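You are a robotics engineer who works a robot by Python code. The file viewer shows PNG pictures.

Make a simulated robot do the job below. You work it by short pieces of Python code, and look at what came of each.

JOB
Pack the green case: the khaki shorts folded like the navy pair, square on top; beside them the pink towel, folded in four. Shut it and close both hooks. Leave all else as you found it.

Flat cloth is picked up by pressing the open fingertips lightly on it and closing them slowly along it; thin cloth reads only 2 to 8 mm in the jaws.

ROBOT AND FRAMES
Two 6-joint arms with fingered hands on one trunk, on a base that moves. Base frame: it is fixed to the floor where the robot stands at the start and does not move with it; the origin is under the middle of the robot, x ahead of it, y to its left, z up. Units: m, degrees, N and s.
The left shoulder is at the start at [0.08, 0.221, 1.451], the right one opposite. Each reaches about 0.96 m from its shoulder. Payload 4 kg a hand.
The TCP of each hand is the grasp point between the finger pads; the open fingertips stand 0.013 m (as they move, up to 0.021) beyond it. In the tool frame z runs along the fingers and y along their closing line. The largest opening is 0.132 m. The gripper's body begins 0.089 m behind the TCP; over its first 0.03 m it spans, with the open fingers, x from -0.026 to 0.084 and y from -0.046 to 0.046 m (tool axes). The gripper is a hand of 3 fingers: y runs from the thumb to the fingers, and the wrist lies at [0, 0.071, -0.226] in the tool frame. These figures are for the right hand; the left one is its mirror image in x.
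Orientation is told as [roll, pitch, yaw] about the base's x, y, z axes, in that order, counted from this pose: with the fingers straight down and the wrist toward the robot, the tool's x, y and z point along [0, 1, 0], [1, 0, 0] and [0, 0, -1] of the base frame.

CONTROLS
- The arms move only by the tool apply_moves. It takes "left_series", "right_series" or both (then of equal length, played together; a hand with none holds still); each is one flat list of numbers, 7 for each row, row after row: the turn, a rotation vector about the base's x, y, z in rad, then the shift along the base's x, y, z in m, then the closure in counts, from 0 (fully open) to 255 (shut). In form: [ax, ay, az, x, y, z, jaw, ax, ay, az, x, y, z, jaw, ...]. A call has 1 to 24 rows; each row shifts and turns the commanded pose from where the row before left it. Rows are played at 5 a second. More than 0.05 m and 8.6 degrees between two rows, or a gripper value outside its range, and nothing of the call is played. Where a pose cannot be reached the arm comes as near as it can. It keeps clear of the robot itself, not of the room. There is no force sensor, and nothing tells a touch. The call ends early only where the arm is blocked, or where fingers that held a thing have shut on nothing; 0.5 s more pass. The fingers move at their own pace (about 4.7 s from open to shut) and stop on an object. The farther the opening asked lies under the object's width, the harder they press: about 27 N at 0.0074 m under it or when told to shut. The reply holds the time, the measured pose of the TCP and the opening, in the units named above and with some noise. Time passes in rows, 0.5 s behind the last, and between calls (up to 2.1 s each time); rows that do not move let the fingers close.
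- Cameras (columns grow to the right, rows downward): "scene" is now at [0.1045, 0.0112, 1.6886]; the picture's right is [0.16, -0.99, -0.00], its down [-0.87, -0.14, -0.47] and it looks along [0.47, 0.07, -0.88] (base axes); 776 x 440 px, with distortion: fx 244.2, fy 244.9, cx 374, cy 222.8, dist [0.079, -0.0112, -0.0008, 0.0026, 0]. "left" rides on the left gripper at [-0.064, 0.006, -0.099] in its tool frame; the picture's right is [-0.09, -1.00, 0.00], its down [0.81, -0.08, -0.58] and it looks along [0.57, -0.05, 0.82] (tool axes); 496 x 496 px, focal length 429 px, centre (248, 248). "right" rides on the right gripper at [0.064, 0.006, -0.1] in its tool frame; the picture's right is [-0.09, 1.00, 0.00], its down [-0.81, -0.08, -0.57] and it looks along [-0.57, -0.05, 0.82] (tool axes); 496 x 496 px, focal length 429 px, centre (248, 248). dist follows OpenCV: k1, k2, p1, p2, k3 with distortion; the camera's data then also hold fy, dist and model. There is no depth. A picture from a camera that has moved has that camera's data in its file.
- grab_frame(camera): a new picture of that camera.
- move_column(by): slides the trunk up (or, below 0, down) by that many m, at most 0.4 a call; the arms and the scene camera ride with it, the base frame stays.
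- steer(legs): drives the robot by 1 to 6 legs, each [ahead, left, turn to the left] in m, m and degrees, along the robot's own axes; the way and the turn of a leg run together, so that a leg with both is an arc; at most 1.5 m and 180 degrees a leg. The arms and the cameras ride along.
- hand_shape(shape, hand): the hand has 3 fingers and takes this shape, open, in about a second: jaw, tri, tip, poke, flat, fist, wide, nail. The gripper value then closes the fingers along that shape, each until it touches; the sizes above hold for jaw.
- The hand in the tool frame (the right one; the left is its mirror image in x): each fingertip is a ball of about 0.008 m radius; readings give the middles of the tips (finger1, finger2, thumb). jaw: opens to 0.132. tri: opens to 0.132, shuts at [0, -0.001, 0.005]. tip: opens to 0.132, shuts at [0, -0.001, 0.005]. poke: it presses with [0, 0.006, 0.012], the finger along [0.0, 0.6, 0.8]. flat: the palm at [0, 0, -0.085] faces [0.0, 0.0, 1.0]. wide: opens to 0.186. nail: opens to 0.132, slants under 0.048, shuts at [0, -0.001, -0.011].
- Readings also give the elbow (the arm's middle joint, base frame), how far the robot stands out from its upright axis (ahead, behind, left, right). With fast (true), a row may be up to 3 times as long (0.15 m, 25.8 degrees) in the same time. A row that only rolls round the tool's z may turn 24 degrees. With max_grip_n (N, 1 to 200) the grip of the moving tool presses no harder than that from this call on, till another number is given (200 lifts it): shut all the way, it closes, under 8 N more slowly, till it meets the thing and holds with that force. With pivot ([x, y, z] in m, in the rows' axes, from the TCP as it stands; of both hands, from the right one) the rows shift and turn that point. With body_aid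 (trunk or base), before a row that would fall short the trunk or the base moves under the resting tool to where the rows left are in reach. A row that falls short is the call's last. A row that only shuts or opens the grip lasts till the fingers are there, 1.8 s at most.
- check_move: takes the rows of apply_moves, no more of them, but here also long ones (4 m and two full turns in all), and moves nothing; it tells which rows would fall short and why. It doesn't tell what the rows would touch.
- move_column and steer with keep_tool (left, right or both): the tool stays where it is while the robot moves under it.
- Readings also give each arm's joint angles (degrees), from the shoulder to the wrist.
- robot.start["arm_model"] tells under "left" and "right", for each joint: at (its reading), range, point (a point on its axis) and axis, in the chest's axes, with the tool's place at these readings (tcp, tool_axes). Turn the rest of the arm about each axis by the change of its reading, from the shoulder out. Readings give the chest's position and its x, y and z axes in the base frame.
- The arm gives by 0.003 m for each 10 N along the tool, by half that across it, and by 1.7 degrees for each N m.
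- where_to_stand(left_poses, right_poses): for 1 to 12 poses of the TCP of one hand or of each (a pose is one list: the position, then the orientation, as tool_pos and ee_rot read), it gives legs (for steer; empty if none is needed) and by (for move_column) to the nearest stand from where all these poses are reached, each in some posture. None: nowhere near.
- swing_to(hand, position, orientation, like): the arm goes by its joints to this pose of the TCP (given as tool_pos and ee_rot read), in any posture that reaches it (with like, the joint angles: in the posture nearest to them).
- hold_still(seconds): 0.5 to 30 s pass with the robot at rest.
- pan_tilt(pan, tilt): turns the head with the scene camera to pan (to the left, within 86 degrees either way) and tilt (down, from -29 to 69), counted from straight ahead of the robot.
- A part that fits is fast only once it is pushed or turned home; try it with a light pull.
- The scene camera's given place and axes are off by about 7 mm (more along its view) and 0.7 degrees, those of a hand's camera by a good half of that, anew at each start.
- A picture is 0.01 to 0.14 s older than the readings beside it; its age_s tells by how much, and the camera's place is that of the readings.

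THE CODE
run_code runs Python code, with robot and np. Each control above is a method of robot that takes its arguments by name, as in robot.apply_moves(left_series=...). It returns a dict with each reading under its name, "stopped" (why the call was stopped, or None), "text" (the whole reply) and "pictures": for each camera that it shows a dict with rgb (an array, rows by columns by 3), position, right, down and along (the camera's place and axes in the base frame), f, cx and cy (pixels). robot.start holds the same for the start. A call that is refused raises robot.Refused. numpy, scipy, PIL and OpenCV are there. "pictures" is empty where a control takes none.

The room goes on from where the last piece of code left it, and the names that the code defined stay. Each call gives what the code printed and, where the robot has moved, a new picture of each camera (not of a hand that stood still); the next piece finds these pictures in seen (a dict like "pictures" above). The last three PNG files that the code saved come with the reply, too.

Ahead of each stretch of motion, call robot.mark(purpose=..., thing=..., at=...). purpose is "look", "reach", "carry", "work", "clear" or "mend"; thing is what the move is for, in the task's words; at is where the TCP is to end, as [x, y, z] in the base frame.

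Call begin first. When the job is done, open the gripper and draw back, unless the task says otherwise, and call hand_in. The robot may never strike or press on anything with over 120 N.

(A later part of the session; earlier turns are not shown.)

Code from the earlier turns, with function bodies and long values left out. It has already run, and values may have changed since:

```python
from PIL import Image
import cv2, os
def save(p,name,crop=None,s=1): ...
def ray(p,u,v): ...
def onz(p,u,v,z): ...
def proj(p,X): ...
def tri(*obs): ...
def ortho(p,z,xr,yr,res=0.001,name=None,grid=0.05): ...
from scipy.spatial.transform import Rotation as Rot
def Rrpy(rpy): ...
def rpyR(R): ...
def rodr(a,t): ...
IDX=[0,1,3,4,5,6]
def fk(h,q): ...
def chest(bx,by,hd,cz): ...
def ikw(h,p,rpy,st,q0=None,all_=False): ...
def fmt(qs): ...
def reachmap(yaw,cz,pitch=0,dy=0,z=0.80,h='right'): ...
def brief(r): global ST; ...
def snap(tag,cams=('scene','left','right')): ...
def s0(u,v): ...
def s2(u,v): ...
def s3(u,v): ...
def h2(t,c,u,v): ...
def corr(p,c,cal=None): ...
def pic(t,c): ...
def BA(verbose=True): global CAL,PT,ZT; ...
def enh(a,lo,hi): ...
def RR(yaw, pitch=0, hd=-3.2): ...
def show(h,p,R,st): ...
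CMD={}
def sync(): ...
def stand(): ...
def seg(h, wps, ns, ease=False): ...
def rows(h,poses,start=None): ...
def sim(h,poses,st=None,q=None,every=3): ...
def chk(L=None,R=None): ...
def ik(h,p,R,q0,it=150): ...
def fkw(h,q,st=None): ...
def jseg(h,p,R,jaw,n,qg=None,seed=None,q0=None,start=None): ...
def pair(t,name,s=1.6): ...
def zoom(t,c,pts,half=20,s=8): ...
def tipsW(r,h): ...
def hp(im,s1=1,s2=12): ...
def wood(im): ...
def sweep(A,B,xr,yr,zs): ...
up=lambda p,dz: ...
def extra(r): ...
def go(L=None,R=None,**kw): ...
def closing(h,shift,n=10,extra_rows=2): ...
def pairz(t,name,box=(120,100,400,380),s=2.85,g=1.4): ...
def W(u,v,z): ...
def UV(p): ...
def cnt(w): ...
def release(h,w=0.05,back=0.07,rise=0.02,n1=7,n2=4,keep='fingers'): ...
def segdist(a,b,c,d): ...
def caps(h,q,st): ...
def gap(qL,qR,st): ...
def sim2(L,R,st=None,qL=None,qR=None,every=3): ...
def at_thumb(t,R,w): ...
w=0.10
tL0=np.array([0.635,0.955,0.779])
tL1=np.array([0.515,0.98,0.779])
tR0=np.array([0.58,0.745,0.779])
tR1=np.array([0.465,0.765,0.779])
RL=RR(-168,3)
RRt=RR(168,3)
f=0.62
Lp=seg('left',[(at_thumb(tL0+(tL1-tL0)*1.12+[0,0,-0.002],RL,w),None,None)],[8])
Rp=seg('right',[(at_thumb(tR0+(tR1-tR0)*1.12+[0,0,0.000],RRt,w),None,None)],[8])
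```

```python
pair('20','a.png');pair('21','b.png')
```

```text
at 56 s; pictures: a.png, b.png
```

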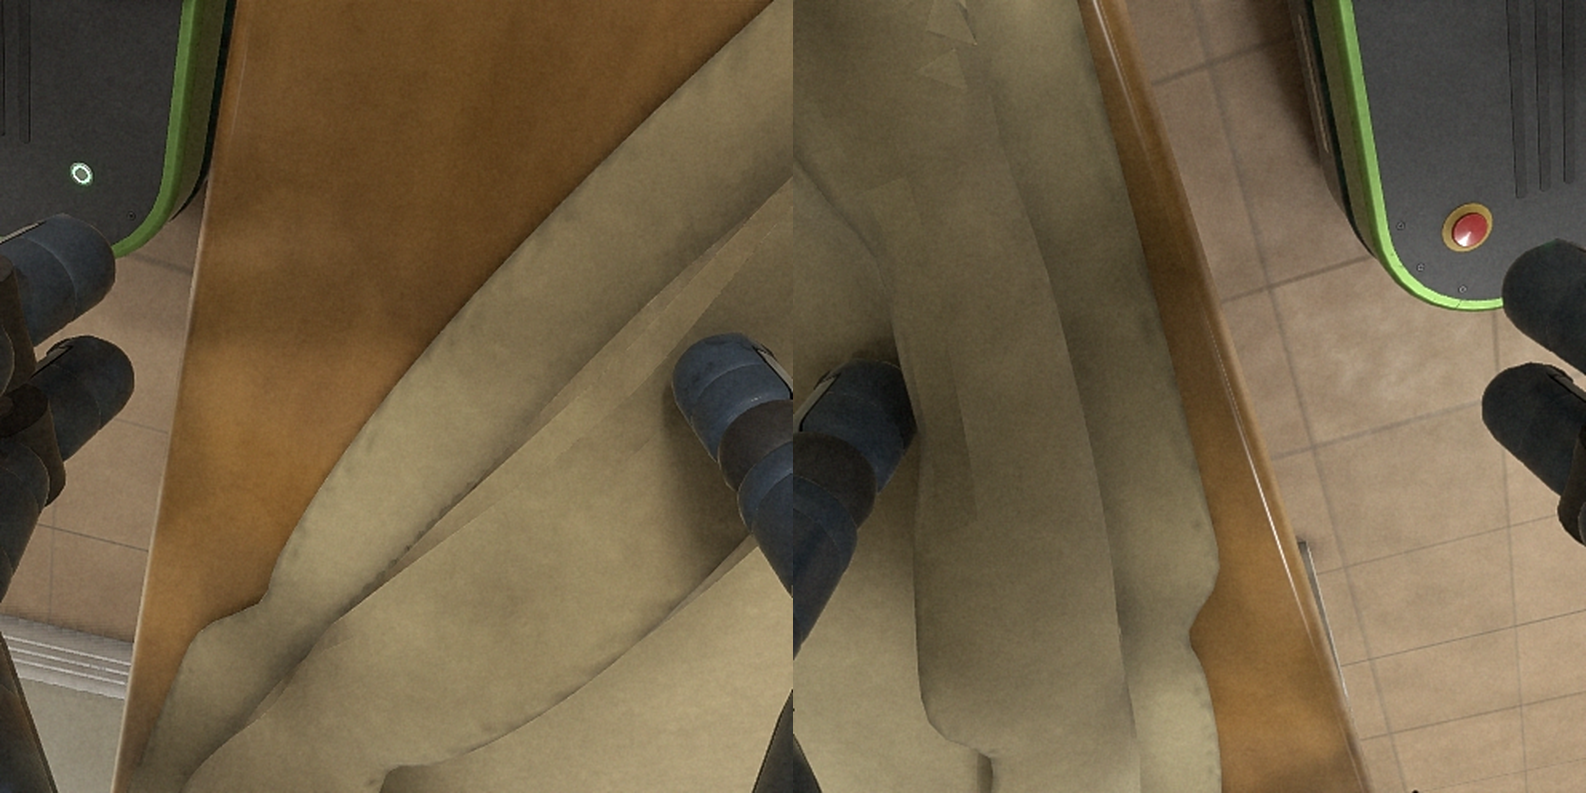

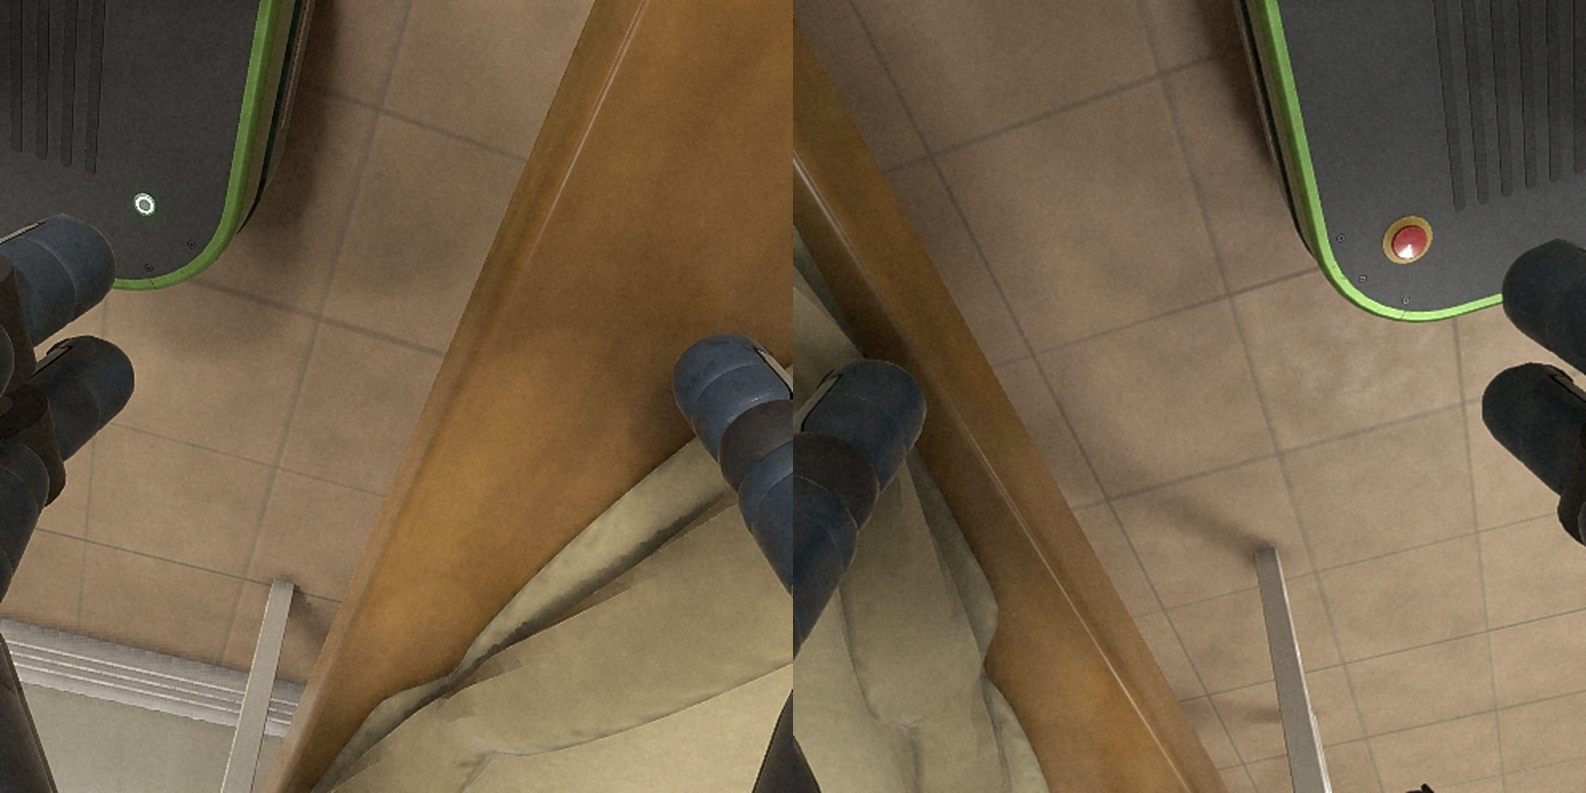

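```python
def Rw(yaw,tilt=0,tdir=0):
    # world yaw; fingers tilted by `tilt` degrees to point toward world heading tdir
    ax=np.array([np.sin(np.radians(tdir)),-np.cos(np.radians(tdir)),0])
    return Rot.from_rotvec(ax*np.radians(tilt)).as_matrix()@Rrpy([0,0,yaw])
print(Rw(0,30,0)[:,2],Rw(0,30,90)[:,2])
def seed(h,yr): return np.array([0,10,0,90,(-30 if h=='right' else 30)*np.sign(yr),-80,(-0.9 if h=='right' else 0.9)*yr])
def ev(st,pl,pr,yl,yr,tilt=0,tdir=0):
    out=[];qs=[]
    for h,p,y in (('left',pl,yl),('right',pr,yr)):
        hd=np.degrees(np.arctan2(p[1]-st[1]-(0.22 if h=='left' else -0.22),p[0]-st[0]))
        sd=seed(h,y-hd);sd[0]=(hd-st[2])*(1 if h=='left' else -1)
        q,e=ikw(h,p,Rw(y,tilt,tdir),st,sd);qs.append(q)
        out.append(str(np.round(q[IDX]).astype(int))+(' FAIL%.3f'%e if e>1e-3 else ''))
    g=gap(qs[0],qs[1],st)
    return ' '.join(out)+' gap %.3f %s-%s'%g
keys=[('grip',(0.755,1.10,0.777),(0.625,1.107,0.777),0),('top',(0.745,1.0,1.0),(0.615,1.007,1.0),0),('end',(0.735,0.74,0.81),(0.605,0.747,0.81),0),('end t',(0.735,0.74,0.81),(0.605,0.747,0.81),20),('carry',(0.735,0.94,0.777),(0.545,0.95,0.777),0)]
for st in [(0.22,1.25,-30,1.42),(0.26,1.25,-35,1.42),(0.26,1.18,-30,1.45),(0.26,1.3,-40,1.40)]:
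    print(st)
    for nm,pl,pr,t in keys: print('  ',nm,ev(st,pl,pr,87,87,t,87))
print('B')
for st in [(0.18,0.95,-3,1.42)]:
    for nm,pl,pr,t in keys: print('  ',nm,ev(st,pl,pr,87,-93,t,87))
print('case')
for st in [(0.15,0.2,-3,1.42),(0.15,0.3,-10,1.42),(0.2,0.25,-10,1.42)]:
    for nm,pl,pr,t in [('hi',(0.87,0.525,1.06),(0.86,0.335,1.06),0),('end',(0.70,0.535,0.81),(0.69,0.345,0.81),0),('end t',(0.70,0.535,0.81),(0.69,0.345,0.81),20)]:
        print('  ',nm,ev(st,pl,pr,172,172,t,-3))
```

```text
[ 0.5    0.    -0.866] [ 0.     0.5   -0.866]
(0.22, 1.25, -30, 1.42)
   grip [ -3   7  82  36 -70 113] [ -50   16   70  -37 -101  -70] gap -0.030 fore2-wrist
   top [-13  20 101  29 -93 140] [ -38   16  109  -48 -115 -106] FAIL0.046 gap -0.005 fore2-wrist
   end [-31  54  12  38 -32 121] FAIL0.050 [  -5   14   78  -38  -77 -108] gap -0.003 wrist-wrist
   end t [-34  56  14  15 -43 141] FAIL0.094 [   4   20   71  -17  -81 -119] gap 0.001 wrist-wrist
   carry [-19  23  60  33 -56 124] [-31  -2  92 -40 -92 -87] gap 0.043 fore2-wrist
(0.26, 1.25, -35, 1.42)
   grip [  0  -1  91  35 -70 115] [ -55   12   75  -37 -102  -70] gap -0.027 fore2-wrist
   top [-12  14 111  28 -94 143] [ -43   13  113  -49 -115 -108] FAIL0.050 gap 0.001 fore2-wrist
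   end [-29  53  12  35 -32 126] FAIL0.020 [  -8   12   81  -37  -77 -110] gap 0.008 wrist-wrist
   end t [-32  56  12  13 -44 146] FAIL0.067 [   0   18   74  -17  -81 -121] gap -0.007 wrist-wrist
   carry [-18  14  72  30 -57 130] [-35  -5  95 -40 -92 -88] gap 0.050 fore2-wrist
(0.26, 1.18, -30, 1.45)
   grip [  3  -3  88  38 -71 105] [ -60   16   65  -34 -102  -58] gap -0.038 fore2-wrist
   top [-10   8 113  31 -94 137] [ -48   10  110  -48 -115  -96] FAIL0.074 gap -0.007 fore2-wrist
   end [-30  50  12  40 -33 119] FAIL0.004 [ -12    4   85  -39  -80 -102] gap 0.021 fore2-wrist
   end t [-34  52  12  14 -43 142] FAIL0.048 [  -1    9   82  -18  -82 -115] gap -0.008 wrist-wrist
   carry [-17  10  73  33 -57 122] [-43  -6  91 -38 -96 -75] gap 0.042 fore2-wrist
(0.26, 1.3, -40, 1.4)
   grip [  0   0  93  33 -70 122] [ -53   12   78  -39 -100  -78] gap -0.019 fore2-wrist
   top [-11  18 109  26 -95 147] [ -40   16  111  -48 -115 -114] FAIL0.030 gap 0.005 fore2-wrist
   end [-26  55  12  33 -32 130] FAIL0.030 [  -9   19   75  -36  -75 -114] gap 0.001 wrist-wrist
   end t [-29  57  12  12 -44 148] FAIL0.078 [  -1   26   65  -16  -79 -125] gap -0.001 wrist-wrist
   carry [-16  17  71  27 -58 135] [-31  -2  95 -40 -89 -96] gap 0.054 fore2-wrist
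B
   grip [  4  17  68  40 -89  84] [-43  17  68  33 -60 123] gap 0.006 flange-cam
   top [  -8   21  100   42 -108  117] [-33  12 113  33 -99 136] gap 0.006 flange-cam
   end [-34  37  41  38 -59 110] [  5  -4 100  40 -97  90] gap 0.006 flange-cam
   end t [-41  54  12  19 -53 120] FAIL0.011 [  16   -2   91   59 -104   81] gap 0.001 flange-cam
   carry [-15  18  67  40 -76  99] [-31  -8  98  36 -71 115] gap 0.063 flange-cam
case
   hi [ 15  37  84  13 -83 163] [ -36   57   45  -26  -72 -138] gap 0.060 wrist-wrist
   end [ 22   4  91  19 -59 149] [ -47   29   56  -35  -62 -118] gap 0.068 wrist-wrist
   end t [ 26  -6  95  41 -41 129] [-53  21  62 -59 -57 -99] gap 0.076 fore2-wrist
   hi [ 13  32  94   7 -86 171] [ -35   52   55  -21  -74 -147] gap 0.057 wrist-wrist
   end [ 17  -3  99  11 -57 162] [ -44   22   67  -30  -60 -130] gap 0.062 wrist-wrist
   end t [ 19 -13 102  26 -32 147] [ -49   13   73  -54  -51 -110] gap 0.071 wrist-wrist
   hi [ 20  26 104  11 -91 166] [ -41   48   63  -24  -79 -144] gap 0.058 wrist-wrist
   end [ 27  -9 104  18 -59 151] [ -52   20   69  -33  -65 -122] gap 0.066 wrist-wrist
   end t [ 32 -19 106  42 -39 128] [ -58   12   74  -57  -58 -104] gap 0.076 fore2-wrist
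at 56 s; pictures: none, as the robot has not moved
```

```python
keys=[('grip',(0.762,1.10,0.777),(0.612,1.107,0.777),0),('drag',(0.766,1.17,0.80),(0.616,1.177,0.80),0),('top',(0.752,0.96,1.0),(0.602,0.967,1.0),0),('end',(0.74,0.73,0.81),(0.59,0.737,0.81),0),('end t',(0.74,0.73,0.81),(0.59,0.737,0.81),25),('carry',(0.735,0.94,0.777),(0.545,0.95,0.777),0)]
for st in [(0.22,0.88,-3,1.42),(0.25,0.86,-3,1.40),(0.22,0.92,-12,1.42),(0.25,0.9,-12,1.44)]:
  for yl,yr in [(87,-108),(100,-108)]:
    print(st,yl,yr)
    for nm,pl,pr,t in keys: print('  ',nm,ev(st,pl,pr,yl,yr,t,87))
```

```text
(0.22, 0.88, -3, 1.42) 87 -108
   grip [ 12  12  74  39 -96  78] [-55  18  67  17 -48 153] gap -0.013 fore-wrist
   drag [  21   15   74   38 -103   74] [-59  28  55  14 -45 158] gap -0.045 fore-wrist
   top [  -5   16  108   44 -112  117] [-43   7 120  20 -91 155] gap 0.000 fore-hand
   end [-32  23  65  36 -69 114] [ -6 -16 111  37 -80 109] gap 0.032 flange-cam
   end t [-40  35  46  12 -72 127] [ 12 -14 101  64 -90  93] gap 0.032 flange-cam
   carry [ -8   8  80  40 -83  95] [-48  -8  98  21 -55 146] gap 0.054 fore-flange
(0.22, 0.88, -3, 1.42) 100 -108
   grip [ 13  10  78  40 -88  89] [-55  18  67  17 -48 153] gap -0.007 fore-wrist
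   drag [ 21  13  78  40 -96  84] [-59  28  55  14 -45 158] gap -0.038 fore-wrist
   top [  -6   14  111   39 -105  126] [-43   7 120  20 -91 155] gap 0.005 fore2-flange
   end [-33  20  69  31 -62 128] [ -6 -16 111  37 -80 109] gap 0.032 flange-cam
   end t [-41  33  50   5 -68 141] [ 12 -14 101  64 -90  93] gap 0.032 flange-cam
   carry [ -9   6  83  38 -75 106] [-48  -8  98  21 -55 146] gap 0.055 fore2-flange
(0.25, 0.86, -3, 1.4) 87 -108
   grip [  16    8   84   39 -101   79] [-59  17  72  13 -50 160] gap -0.025 fore-wrist
   drag [  24   11   83   38 -109   74] [-63  28  59  10 -48 164] gap -0.054 fore-wrist
   top [  -3   13  116   46 -115  119] FAIL0.012 [-49   8 123  17 -94 160] gap -0.012 fore-fing
   end [-32  16  78  35 -74 118] [-11 -20 117  36 -79 115] gap 0.032 flange-cam
   end t [-41  27  64  11 -81 130] [ 10 -20 109  64 -88  96] gap 0.032 flange-cam
   carry [ -6   3  90  40 -88  97] [-54  -9 103  16 -56 154] gap 0.038 fore-flange
(0.25, 0.86, -3, 1.4) 100 -108
   grip [ 16   5  87  40 -94  89] [-59  17  72  13 -50 160] gap -0.018 fore-wrist
   drag [  25    9   86   40 -102   84] [-63  28  59  10 -48 164] gap -0.046 fore-wrist
   top [  -4   11  118   41 -110  128] [-49   8 123  17 -94 160] gap -0.006 fore2-hand
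   end [-33  14  81  29 -67 131] [-11 -20 117  36 -79 115] gap 0.032 flange-cam
   end t [-42  25  67   5 -76 143] [ 10 -20 109  64 -88  96] gap 0.032 flange-cam
   carry [ -7   0  93  38 -80 107] [-54  -9 103  16 -56 154] gap 0.043 fore-flange
(0.22, 0.92, -12, 1.42) 87 -108
   grip [ 19   7  82  39 -95  81] [-59  18  67  21 -50 146] gap -0.005 fore-wrist
   drag [  28    9   83   39 -104   76] [-63  27  56  18 -47 151] gap -0.038 fore-wrist
   top [   0   12  113   43 -111  120] [-45   8 118  24 -93 150] gap 0.008 fore-hand
   end [-27  20  69  34 -67 118] [ -9 -10 106  39 -85 105] gap 0.032 flange-cam
   end t [-35  34  49  11 -72 132] [  7  -8  95  64 -94  92] gap 0.032 flange-cam
   carry [ -3   4  85  39 -81  99] [-48  -7  97  26 -59 137] gap 0.064 fore-flange
(0.22, 0.92, -12, 1.42) 100 -108
   grip [ 19   4  85  40 -88  92] [-59  18  67  21 -50 146] gap 0.002 fore-wrist
   drag [ 29   7  86  40 -96  86] [-63  27  56  18 -47 151] gap -0.031 fore-wrist
   top [  -1   10  116   38 -105  130] [-45   8 118  24 -93 150] gap 0.012 fore2-hand
   end [-28  18  72  28 -61 132] [ -9 -10 106  39 -85 105] gap 0.032 flange-cam
   end t [-36  31  53   4 -68 145] [  7  -8  95  64 -94  92] gap 0.032 flange-cam
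   carry [ -4   2  88  37 -73 110] [-48  -7  97  26 -59 137] gap 0.063 fore2-flange
(0.25, 0.9, -12, 1.44) 87 -108
   grip [ 23   3  83  39 -96  77] [-63  18  64  19 -45 150] gap -0.017 fore-wrist
   drag [  32    6   83   38 -104   72] [-67  28  51  16 -42 155] gap -0.054 fore-wrist
   top [   2    6  117   43 -111  118] [-50   5 119  21 -89 153] gap 0.005 fore-hand
   end [-27  15  74  35 -66 118] [-13 -15 106  38 -79 105] gap 0.032 flange-cam
   end t [-36  27  57  11 -73 133] [  5 -13  96  64 -90  89] gap 0.032 flange-cam
   carry [ -2  -1  87  40 -80  96] [-54  -8  95  24 -53 142] gap 0.065 fore-flange
(0.25, 0.9, -12, 1.44) 100 -108
   grip [ 23   0  86  40 -88  87] [-63  18  64  19 -45 150] gap -0.011 fore-wrist
   drag [ 33   3  86  39 -97  82] [-67  28  51  16 -42 155] gap -0.046 fore-wrist
   top [   1    4  120   38 -104  127] [-50   5 119  21 -89 153] gap 0.010 fore2-flange
   end [-28  13  76  28 -59 132] [-13 -15 106  38 -79 105] gap 0.032 flange-cam
   end t [-37  25  60   4 -69 146] [  5 -13  96  64 -90  89] gap 0.032 flange-cam
   carry [ -2  -3  90  38 -72 107] [-54  -8  95  24 -53 142] gap 0.064 fore2-flange
at 56 s; pictures: none, as the robot has not moved
```

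```python
k1=[('pre',(0.762,1.10,0.86),(0.612,1.107,0.86),0),('grip',(0.762,1.10,0.777),(0.612,1.107,0.777),0),('drag',(0.766,1.165,0.80),(0.616,1.172,0.80),0),('top',(0.757,1.05,0.975),(0.607,1.057,0.975),0)]
k2=[('top2',(0.746,0.85,0.975),(0.596,0.857,0.975),0),('end t',(0.74,0.73,0.81),(0.59,0.737,0.81),25),('carry',(0.735,0.94,0.777),(0.545,0.95,0.777),0)]
for st in [(0.2,1.13,-3,1.42),(0.2,1.13,-10,1.42),(0.2,1.17,-12,1.40)]:
  for yl,yr in [(95,-103)]:
    print(st,yl,yr)
    for nm,pl,pr,t in k1: print('  ',nm,ev(st,pl,pr,yl,yr,t,87))
    s2_=(st[0],st[1]-0.2)+st[2:]
    for nm,pl,pr,t in k2: print('  ',nm,ev(s2_,pl,pr,yl,yr,t,87))
```

```text
(0.2, 1.13, -3, 1.42) 95 -103
   pre [-18  18  81  36 -81 116] [-25  -4 108  32 -80 126] gap 0.029 flange-cam
   grip [-18  19  66  38 -69 107] [-25  -4  94  34 -68 119] gap 0.029 flange-cam
   drag [-10  15  74  39 -78 104] [-34   0  93  30 -66 129] gap 0.029 flange-cam
   top [-23  23  92  33 -92 129] [ -18   -2  126   35 -100  132] gap 0.029 flange-cam
   top2 [-24  22  94  33 -92 130] [ -18   -3  128   35 -100  132] gap 0.029 flange-cam
   end t [-43  53  12   9 -51 135] FAIL0.004 [  20   -8   95   64 -100   86] gap 0.027 flange-cam
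   carry [-14  12  75  38 -74 106] [-37 -10 100  30 -62 130] gap 0.067 flange-cam
(0.2, 1.13, -10, 1.42) 95 -103
   pre [-10  13  88  36 -82 116] [-32   0 104  32 -80 126] gap 0.029 flange-cam
   grip [-10  14  73  38 -71 108] [-32   0  90  35 -68 118] gap 0.029 flange-cam
   drag [ -2  11  81  39 -80 104] [-40   5  88  31 -66 127] gap 0.029 flange-cam
   top [-16  19  98  33 -93 131] [ -25    2  121   35 -100  131] gap 0.029 flange-cam
   top2 [-17  18 100  33 -94 131] [ -25    1  123   35 -100  132] gap 0.029 flange-cam
   end t [-37  40  38   8 -64 138] [ 10  -5  92  64 -98  88] gap 0.029 flange-cam
   carry [ -7   7  81  38 -75 106] [-43  -6  96  30 -63 128] gap 0.067 flange-cam
(0.2, 1.17, -12, 1.4) 95 -103
   pre [-13  14  89  34 -82 122] [-28   0 107  34 -86 123] gap 0.029 flange-cam
   grip [-13  14  75  36 -71 113] [-28  -1  94  36 -75 115] gap 0.029 flange-cam
   drag [ -5  11  84  37 -80 110] [-37   3  94  32 -72 124] gap 0.029 flange-cam
   top [-18  22  98  32 -93 135] [ -20    4  123   39 -106  129] gap 0.029 flange-cam
   top2 [-19  21 100  31 -94 136] [ -21    2  125   38 -106  130] gap 0.029 flange-cam
   end t [-37  46  31   7 -62 141] [  13   -2   92   64 -104   88] gap 0.029 flange-cam
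   carry [ -9   8  84  37 -75 112] [-38  -8 102  32 -69 124] gap 0.066 flange-cam
at 56 s; pictures: none, as the robot has not moved
```

```python
def leg_to(x,y,hd):
    b=ST['robot x, y, heading'];dh=hd-b[2];a=np.radians(b[2]+dh/2);t=np.radians(dh)
    k=1 if abs(t)<1e-6 else (t/2)/np.sin(t/2)
    dx,dy=x-b[0],y-b[1]
    return [float(k*(dx*np.cos(a)+dy*np.sin(a))),float(k*(-dx*np.sin(a)+dy*np.cos(a))),float(dh)]
robot.mark(purpose='clear',thing='khaki shorts',at=list(up(CMD['right'][0],0.16)))
r=robot.move_column(by=0.16);brief(r);sync();d=snap('22')
robot.mark(purpose='reach',thing='khaki shorts',at=[0.612,1.107,0.86])
r=robot.steer(legs=[leg_to(0.2,1.14,-10)]);brief(r);print(extra(r));sync();d=snap('23')
pair('22','b.png')
ortho(pic('23','scene'),0.775,(0.38,0.9),(0.5,1.25),0.0005,'a.png',0.05);
```

```text
t 58.9 stopped None base [0.0751, 0.8997, -3.0] chest [0.0816, 0.9033, 1.42]
  left [0.4427, 0.9733, 0.9433] [-0.6, -2.8, -171.4] w 0.1008 q [-33.7, -14.5, 0.0, 132.1, -25.9, -89.9, -141.3]
  right [0.3948, 0.7822, 0.9449] [0.8, -2.8, 164.7] w 0.0998 q [-36.0, -21.0, 0.0, 137.3, -27.2, -89.9, -138.5]
t 60.9 stopped None base [0.2076, 1.1398, -10.4] chest [0.2068, 1.1367, 1.4199]
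  left [0.5745, 1.1609, 0.9448] [-0.7, -2.7, -178.7] w 0.1008 q [-33.7, -14.4, 0.0, 132.3, -25.9, -90.0, -141.3]
  right [0.5021, 0.9776, 0.9457] [0.6, -2.8, 157.4] w 0.0998 q [-36.0, -21.0, 0.0, 137.4, -27.2, -90.0, -138.6]
[]
at 61 s; pictures: scene, right, left, b.png, a.png
```

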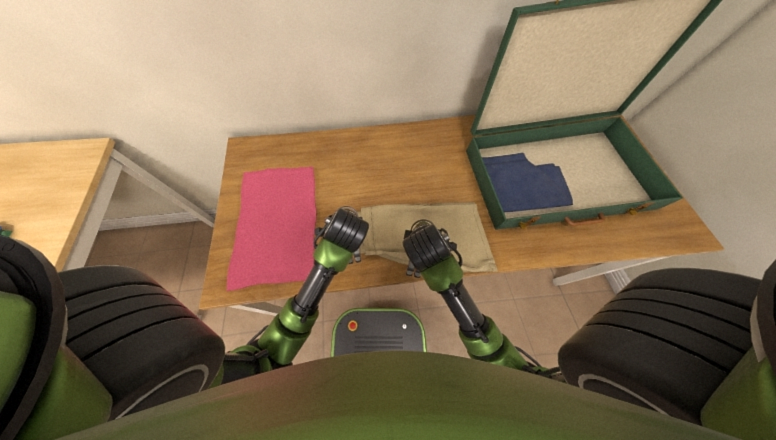

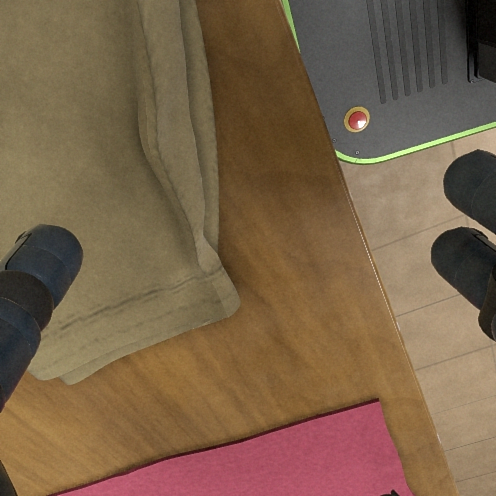

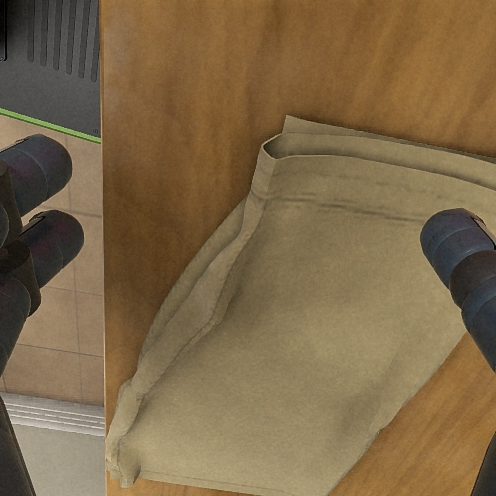

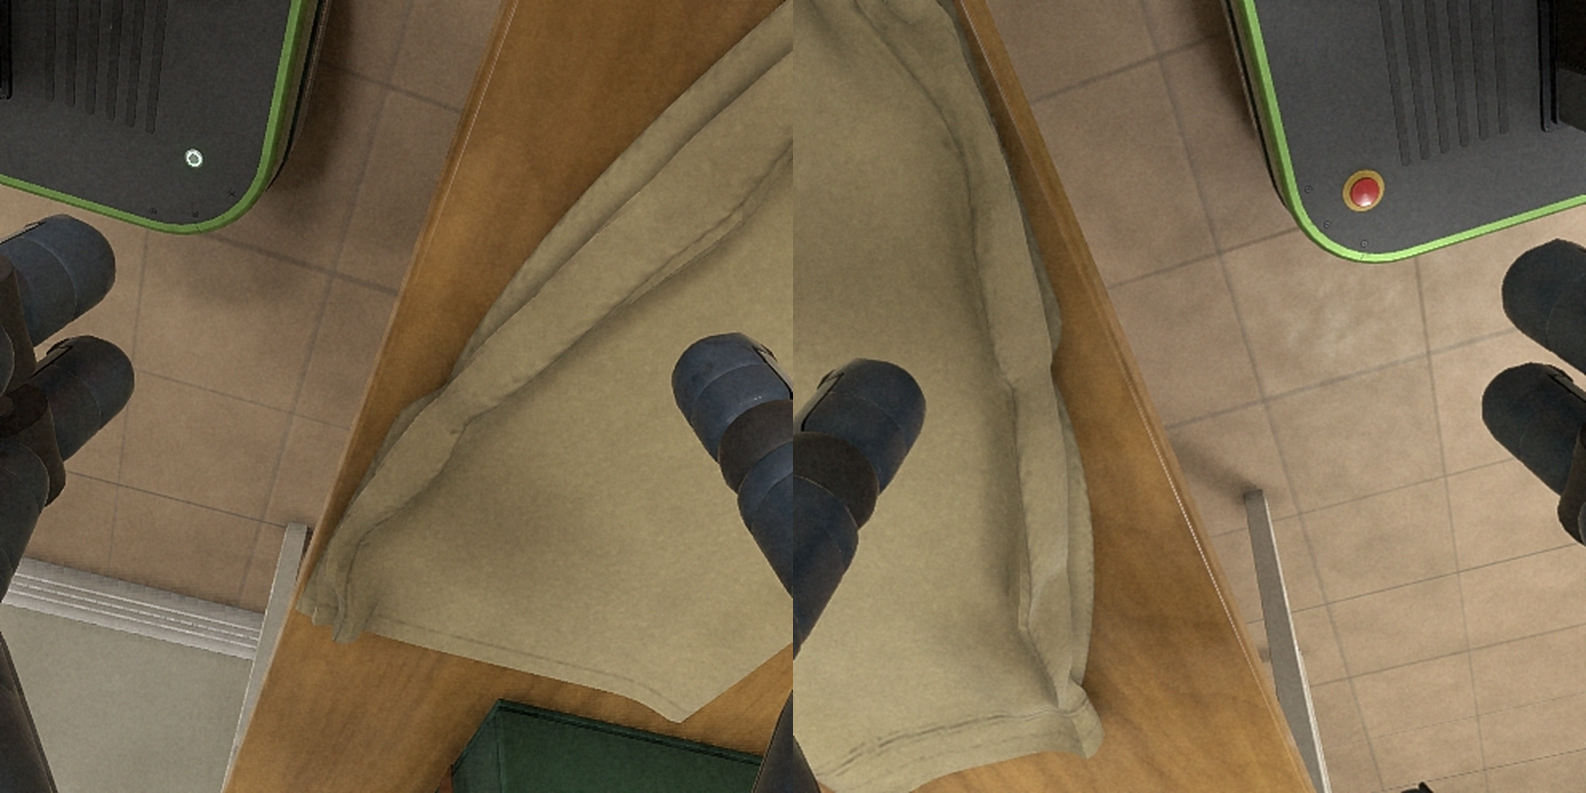

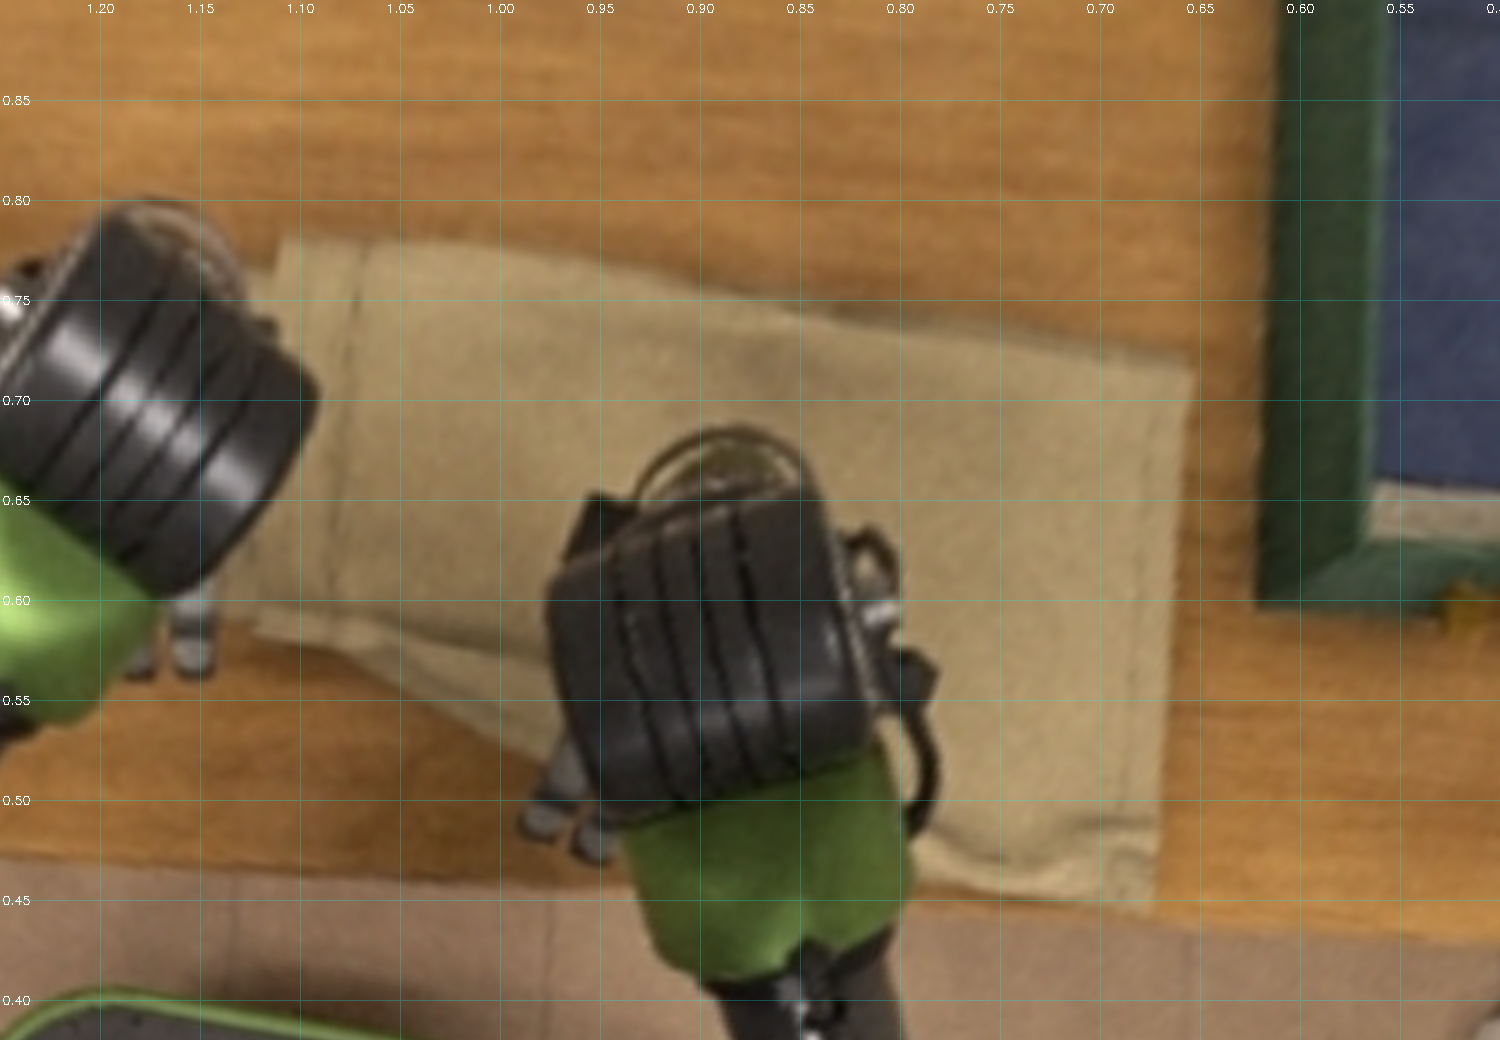

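```python
a=ortho(pic('23','left'),0.769,(0.54,0.84),(0.95,1.2),0.0004,None,0.02)
b=ortho(pic('23','right'),0.769,(0.54,0.84),(0.95,1.2),0.0004,None,0.02)
Image.fromarray(np.hstack([a,b])).save('a.png')
def jpath(h,qs,ns,jaw,pend=None,Rend=None):
    q0=np.array(ST[h+'_joint angles']);ps,Rs=CMD[h]
    P0_,Q0=fkw(h,q0);dp=ps-P0_;dr=Rot.from_matrix(Rs@Q0.T).as_rotvec();out=[];N=sum(ns);k=0
    for qg,n in zip(qs,ns):
        for i in range(1,n+1):
            k+=1;s=k/N;P,Q=fkw(h,q0+(np.array(qg)-q0)*i/n)
            u,_,vt=np.linalg.svd(Rot.from_rotvec(dr*(1-s)).as_matrix()@Q)
            out.append((P+dp*(1-s),u@vt,jaw))
        q0=np.array(qg,float)
    if pend is not None: out[-1]=(np.array(pend,float),Rend,jaw)
    return out
pL=np.array([0.755,1.107,0.87]);pR=np.array([0.612,1.112,0.87]);RL=Rw(95);RRt=Rw(-103)
qLg,e1=ikw('left',pL,RL,stand(),[-10,13,0,88,36,-82,116]);qRg,e2=ikw('right',pR,RRt,stand(),[-32,0,0,104,32,-80,126]);print(qLg,e1,qRg,e2)
Lp=jpath('left',[qLg],[36],cnt(0.06),pL,RL);Rp=jpath('right',[qRg],[36],cnt(0.06),pR,RRt)
for i in range(0,36,3): print(i,Lp[i][0],rpyR(Lp[i][1]).round(0),Rp[i][0],rpyR(Rp[i][1]).round(0))
sim2(Lp,Rp)
```

```text
[-10.969  10.963   0.     91.951  35.397 -83.859 118.564] 5.381686381440582e-07 [-31.816  -0.829   0.    106.191  32.417 -81.532 126.453] 0.00011552608693500676
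0 [0.577 1.144 0.941] [   4.   -4. -173.] [0.509 0.995 0.942] [ -5.  -4. 153.]
3 [0.59  1.096 0.937] [  18.  -12. -158.] [0.532 1.044 0.94 ] [-19. -12. 138.]
6 [0.614 1.056 0.943] [  28.  -23. -143.] [0.561 1.083 0.947] [-29. -23. 124.]
9 [0.647 1.029 0.952] [  34.  -36. -126.] [0.594 1.109 0.958] [-35. -36. 110.]
12 [0.687 1.016 0.961] [  33.  -50. -106.] [0.628 1.121 0.968] [-34. -51.  91.]
15 [0.727 1.017 0.965] [ 19. -61. -75.] [0.658 1.119 0.973] [-20. -62.  61.]
18 [0.764 1.032 0.961] [-10. -63. -29.] [0.681 1.109 0.969] [ 11. -65.  14.]
21 [0.791 1.053 0.948] [-31. -55.   9.] [0.694 1.095 0.955] [ 33. -56. -24.]
24 [0.805 1.078 0.928] [-36. -41.  33.] [0.696 1.082 0.934] [ 38. -41. -46.]
27 [0.805 1.098 0.906] [-33. -27.  51.] [0.684 1.076 0.91 ] [ 34. -27. -62.]
30 [0.793 1.111 0.885] [-24. -14.  67.] [0.662 1.08  0.888] [ 24. -14. -77.]
33 [0.771 1.112 0.872] [-11.  -4.  83.] [0.633 1.096 0.873] [ 11.  -4. -92.]
0 L [ -34  -14  132  -25  -91 -134]  R [ -36  -21  137  -26  -90 -131]  0.037 ('wrist', 'wrist')
3 L [ -32  -12  128  -19  -90 -112]  R [ -36  -19  135  -21  -89 -109]  0.025 ('fing', 'fing')
6 L [-30 -10 125 -14 -89 -90]  R [-35 -17 132 -16 -89 -87]  -0.012 ('fing', 'fing')
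9 L [-28  -8 122  -9 -89 -69]  R [-35 -16 129 -11 -88 -65]  -0.018 ('cam', 'fing')
12 L [-26  -5 118  -4 -88 -47]  R [-35 -14 127  -6 -87 -43]  -0.032 ('cam', 'fing')
15 L [-24  -3 115   1 -88 -26]  R [-34 -12 124  -1 -86 -21]  -0.039 ('flange', 'fing')
18 L [-22  -1 111   6 -87  -4]  R [-34 -11 121   4 -86   1]  -0.039 ('flange', 'fing')
21 L [-20   1 108  11 -86  18]  R [-33  -9 119   9 -85  23]  -0.024 ('flange', 'fing')
24 L [-18   3 105  17 -86  39]  R [-33  -7 116  14 -84  46]  -0.002 ('flange', 'fing')
27 L [-16   5 101  22 -85  61]  R [-33  -5 113  19 -83  68]  -0.004 ('flange', 'cam')
30 L [-14   7  98  27 -85  83]  R [-32  -4 111  24 -83  90]  -0.004 ('flange', 'cam')
33 L [-12  10  94  32 -84 104]  R [-32  -2 108  29 -82 112]  0.006 ('flange', 'cam')
35 L [-11  11  92  35 -84 119]  R [-32  -1 106  32 -82 126]  0.023 ('flange', 'cam')
worst gap (np.float64(-0.042), 'flange', 'fing', 16)
at 61 s; pictures: a.png
```

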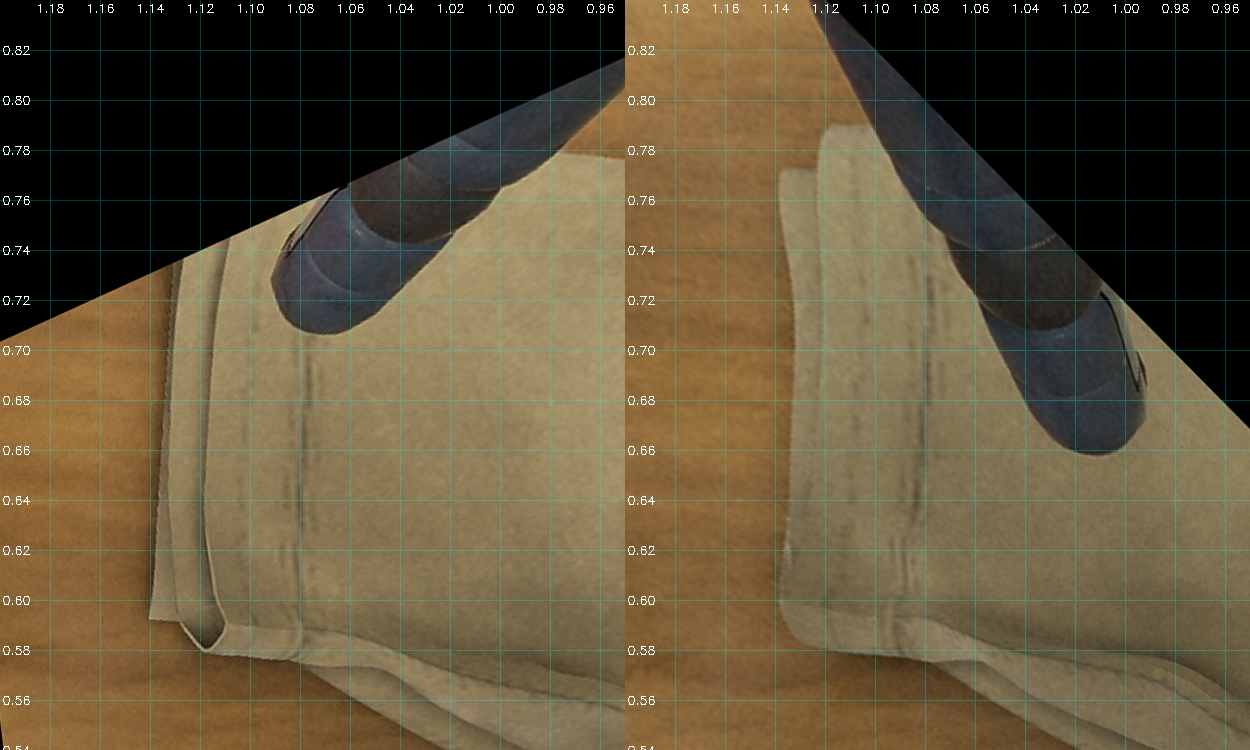

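```python
def jcurve(h,qg,n,jaw,bump,pend,Rend,pw=1.0):
    q0=np.array(ST[h+'_joint angles']);qs=[]
    for i in range(1,n+1):
        s=i/n;qs.append(q0+(qg-q0)*s+np.array(bump)*np.sin(np.pi*s)**pw)
    return jpath(h,qs,[1]*n,jaw,pend,Rend)
pL=np.array([0.758,1.112,0.87]);pR=np.array([0.612,1.117,0.87])
qLg,e1=ikw('left',pL,RL,stand(),qLg);qRg,e2=ikw('right',pR,RRt,stand(),qRg)
Lp=jcurve('left',qLg,36,cnt(0.064),[20,0,0,0,0,0,0],pL,RL,0.8);Rp=jcurve('right',qRg,36,cnt(0.064),[22,0,0,0,0,0,0],pR,RRt,0.8)
for i in range(0,36,3): print(i,Lp[i][0],rpyR(Lp[i][1]).round(0),Rp[i][0],rpyR(Rp[i][1]).round(0))
sim2(Lp,Rp)
for h,P in (('left',Lp),('right',Rp)):
    print(max(np.degrees(Rot.from_matrix(b[1]@a[1].T).magnitude()) for a,b in zip([CMD[h]]+P[:-1],P)),max(np.linalg.norm(b[0]-a[0]) for a,b in zip([CMD[h]]+P[:-1],P)))
```

```text
0 [0.586 1.157 0.941] [   4.   -4. -171.] [0.513 0.981 0.942] [ -5.  -4. 149.]
3 [0.623 1.138 0.937] [  18.  -12. -149.] [0.551 0.997 0.94 ] [-19. -12. 129.]
6 [0.67  1.128 0.942] [  28.  -23. -130.] [0.596 1.002 0.947] [-29. -23. 110.]
9 [0.722 1.132 0.952] [  34.  -36. -110.] [0.64  0.995 0.958] [-35. -36.  92.]
12 [0.772 1.148 0.961] [ 33. -50. -88.] [0.679 0.977 0.968] [-35. -51.  71.]
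15 [0.814 1.174 0.964] [ 19. -61. -55.] [0.709 0.954 0.973] [-20. -62.  39.]
18 [0.844 1.201 0.96 ] [-10. -63. -10.] [0.727 0.935 0.969] [ 11. -65.  -8.]
21 [0.86  1.223 0.948] [-30. -55.  28.] [0.734 0.925 0.956] [ 33. -56. -45.]
24 [0.862 1.233 0.928] [-36. -41.  50.] [0.73  0.932 0.935] [ 38. -41. -65.]
27 [0.851 1.225 0.905] [-32. -27.  65.] [0.715 0.957 0.91 ] [ 34. -27. -78.]
30 [0.827 1.2   0.885] [-24. -14.  77.] [0.689 1.002 0.888] [ 25. -14. -88.]
33 [0.792 1.156 0.872] [-11.  -4.  88.] [0.649 1.063 0.873] [ 11.  -4. -98.]
0 L [ -31  -14  132  -25  -91 -134]  R [ -33  -21  137  -25  -90 -131]  0.057 ('wrist', 'wrist')
3 L [ -23  -12  128  -19  -90 -112]  R [ -26  -19  135  -20  -89 -109]  0.095 ('fing', 'fing')
6 L [-17 -10 125 -14 -89 -91]  R [-21 -17 132 -16 -88 -87]  0.086 ('fing', 'fing')
9 L [-11  -8 122  -9 -89 -69]  R [-17 -16 129 -11 -88 -65]  0.104 ('fing', 'fing')
12 L [ -7  -5 118  -4 -88 -48]  R [-14 -14 127  -6 -87 -43]  0.148 ('fing', 'fing')
15 L [ -4  -3 115   1 -88 -26]  R [-13 -12 124  -1 -86 -21]  0.163 ('cam', 'cam')
18 L [ -2  -1 111   6 -87  -4]  R [-12 -10 121   4 -86   2]  0.158 ('cam', 'cam')
21 L [  0   1 108  12 -87  17]  R [-13  -9 119   9 -85  24]  0.164 ('cam', 'cam')
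24 L [  0   3 104  17 -86  39]  R [-15  -7 116  14 -84  46]  0.172 ('cam', 'cam')
27 L [ -1   5 101  22 -86  60]  R [-18  -5 113  19 -83  68]  0.155 ('flange', 'cam')
30 L [ -4   8  98  27 -85  82]  R [-22  -3 110  24 -82  90]  0.112 ('flange', 'cam')
33 L [ -7  10  94  32 -85 104]  R [-27  -2 108  29 -82 112]  0.055 ('flange', 'cam')
35 L [-10  11  92  36 -84 118]  R [-33  -1 106  32 -81 127]  0.025 ('flange', 'cam')
worst gap (np.float64(0.025), 'flange', 'cam', 35)
9.947086258916114 0.031160980185280757
9.916972306542114 0.03615519558920923
at 61 s; pictures: none, as the robot has not moved
```

```python
Lp=jcurve('left',qLg,44,cnt(0.064),[18,0,0,0,0,0,0],pL,RL,0.85);Rp=jcurve('right',qRg,44,cnt(0.064),[19,0,0,0,0,0,0],pR,RRt,0.85)
sim2(Lp,Rp,every=44)
robot.mark(purpose='reach',thing='khaki shorts',at=list(pR))
r=go(Lp,Rp);d=snap('24')
```

```text
0 L [ -32  -14  132  -25  -91 -135]  R [ -34  -21  138  -26  -90 -133]  0.051 ('wrist', 'wrist')
43 L [-10  11  92  36 -84 118]  R [-33  -1 106  32 -81 127]  0.025 ('flange', 'cam')
worst gap (np.float64(0.025), 'flange', 'cam', 43)
t 71.6 stopped None base [0.2078, 1.1402, -10.4] chest [0.2104, 1.1404, 1.4199]
  left [0.7583, 1.1138, 0.8689] [0.4, -0.2, 95.0] w 0.064 q [-10.2, 11.5, 0.0, 90.8, 35.6, -84.1, 117.7]
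  right [0.6134, 1.1186, 0.8696] [0.2, -0.1, -102.9] w 0.0637 q [-32.5, -0.3, 0.0, 105.3, 32.0, -80.7, 126.6]
  err left [ 0.3  1.8 -1.1] mm [0.2 0.4 0. ] tips [[-0.0126, 0.0405, 0.0048], [0.012, 0.0389, 0.0051], [-0.0002, -0.0407, 0.0036]]
  err right [ 1.4  1.6 -0.4] mm [-0.1 -0.2  0.1] tips [[0.0119, 0.0401, 0.0045], [-0.0118, 0.0399, 0.0048], [0.0002, -0.0416, 0.0041]]
at 72 s; pictures: scene, right, left
```

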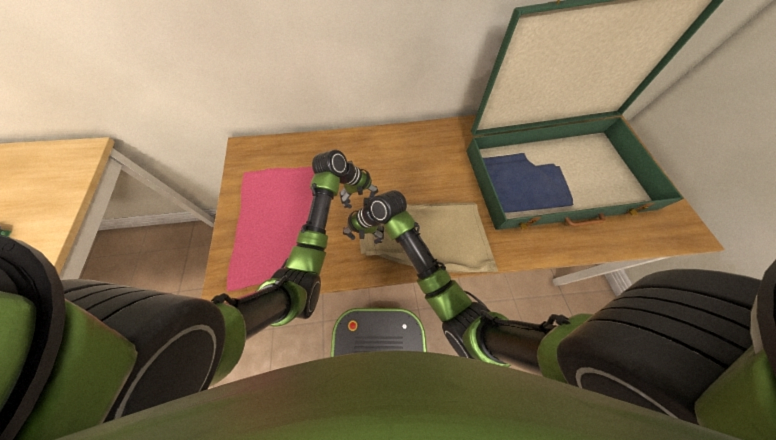

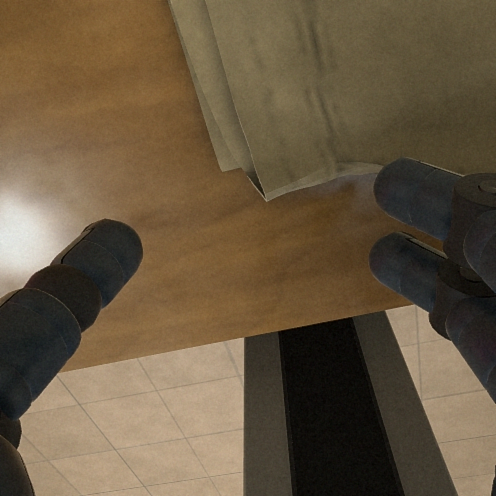

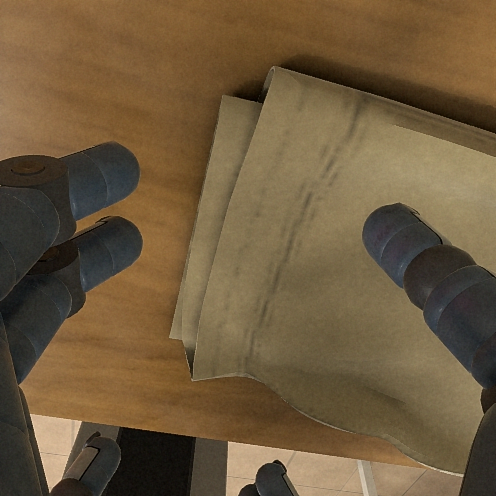

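```python
def overlay(t,c,z,xr,yr,res,pts,grid=0.02):
    im=ortho(pic(t,c),z,xr,yr,res,None,grid)
    for p in pts: cv2.circle(im,(int((yr[1]-p[1])/res),int((xr[1]-p[0])/res)),int(0.008/res),(255,0,0),1)
    return im
def tipsAt(p,R,w): return [np.array(p)+R@np.array(t) for t in ([0.012,w/2+0.008,0.005],[-0.012,w/2+0.008,0.005],[0,-w/2-0.009,0.004])]
gL=np.array([0.754,1.112,0.775]);gR=np.array([0.612,1.114,0.775]);RL=Rw(90)
T=tipsAt(gL,RL,0.064)+tipsAt(gR,RRt,0.064)
Image.fromarray(np.hstack([overlay('24',c,0.768,(0.54,0.84),(0.98,1.22),0.0004,T) for c in ('left','right')])).save('a.png')
print(ev(stand(),gL,gR,90,-103))
print(tri((pic('24','left'),222,96),(pic('23','right'),70,385)),tri((pic('24','left'),275,66),(pic('23','right'),40,379)),tri((pic('24','left'),168,338),(pic('24','right'),222,172),(pic('23','left'),286,115)),tri((pic('24','left'),192,380),(pic('24','right'),266,201)))
```

```text
[-10  12  75  39 -74 104] [-32  -1  91  35 -68 118] gap 0.022 flange-cam
(array([0.765, 1.13 , 0.776]), [0.0035, 0.0035]) (array([0.781, 1.109, 0.777]), [0.0034, 0.0034]) (array([0.593, 1.14 , 0.764]), [0.0011, 0.0016, 0.0008]) (array([0.582, 1.12 , 0.787]), [0.0017, 0.0017])
at 72 s; pictures: a.png
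```

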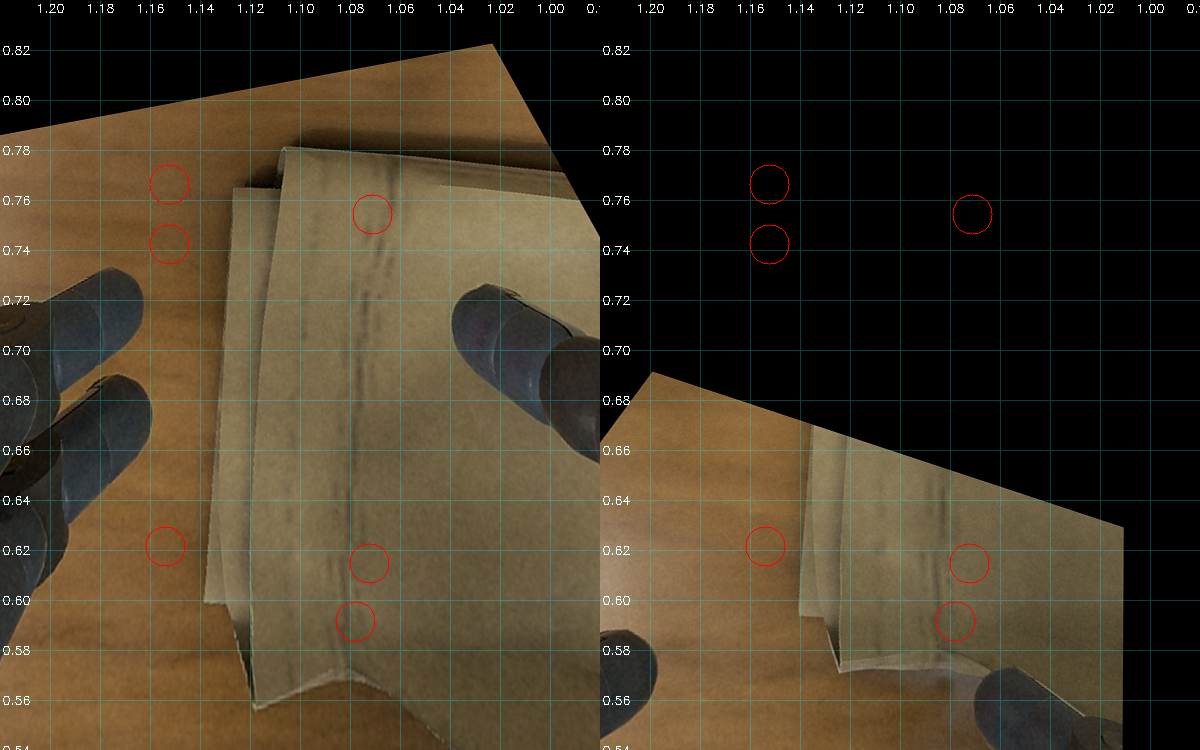

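```python
gL=np.array([0.753,1.103,0.7755]);gR=np.array([0.611,1.114,0.7755]);RL=Rw(89,2,-93);RRt=Rw(-103,2,-93)
Lp=seg('left',[(up(gL,0.015),RL,None),(gL,None,None)],[4,3])
Rp=seg('right',[(up(gR,0.015),RRt,None),(gR,None,None)],[4,3])
sim2(Lp,Rp,every=7)
robot.mark(purpose='reach',thing='khaki shorts',at=list(gR))
r=go(Lp,Rp);d=snap('25')
```

```text
0 L [-10  11  89  37 -82 115]  R [-33  -1 103  32 -79 125]  0.024 ('flange', 'cam')
6 L [-10  12  74  41 -74 102]  R [-33  -1  91  32 -69 119]  0.02 ('flange', 'cam')
worst gap (np.float64(0.02), 'flange', 'cam', 3)
t 73.5 stopped None base [0.2078, 1.1402, -10.4] chest [0.2099, 1.1404, 1.4201]
  left [0.754, 1.1047, 0.7758] [0.2, 1.9, 89.0] w 0.064 q [-10.1, 12.7, 0.0, 73.2, 41.0, -74.0, 102.0]
  right [0.6126, 1.1161, 0.7771] [0.5, -1.9, -103.0] w 0.064 q [-33.1, -0.3, 0.0, 90.1, 32.3, -68.3, 119.1]
  err left [1.  1.7 0.3] mm [ 0.1  0.1 -0. ] tips [[-0.0126, 0.0405, 0.0048], [0.012, 0.0389, 0.0051], [-0.0002, -0.0407, 0.0036]]
  err right [1.6 2.1 1.6] mm [ 0.  -0.2  0. ] tips [[0.0119, 0.0401, 0.0045], [-0.0118, 0.0399, 0.0048], [0.0002, -0.0416, 0.0041]]
at 73 s; pictures: scene, right, left
```

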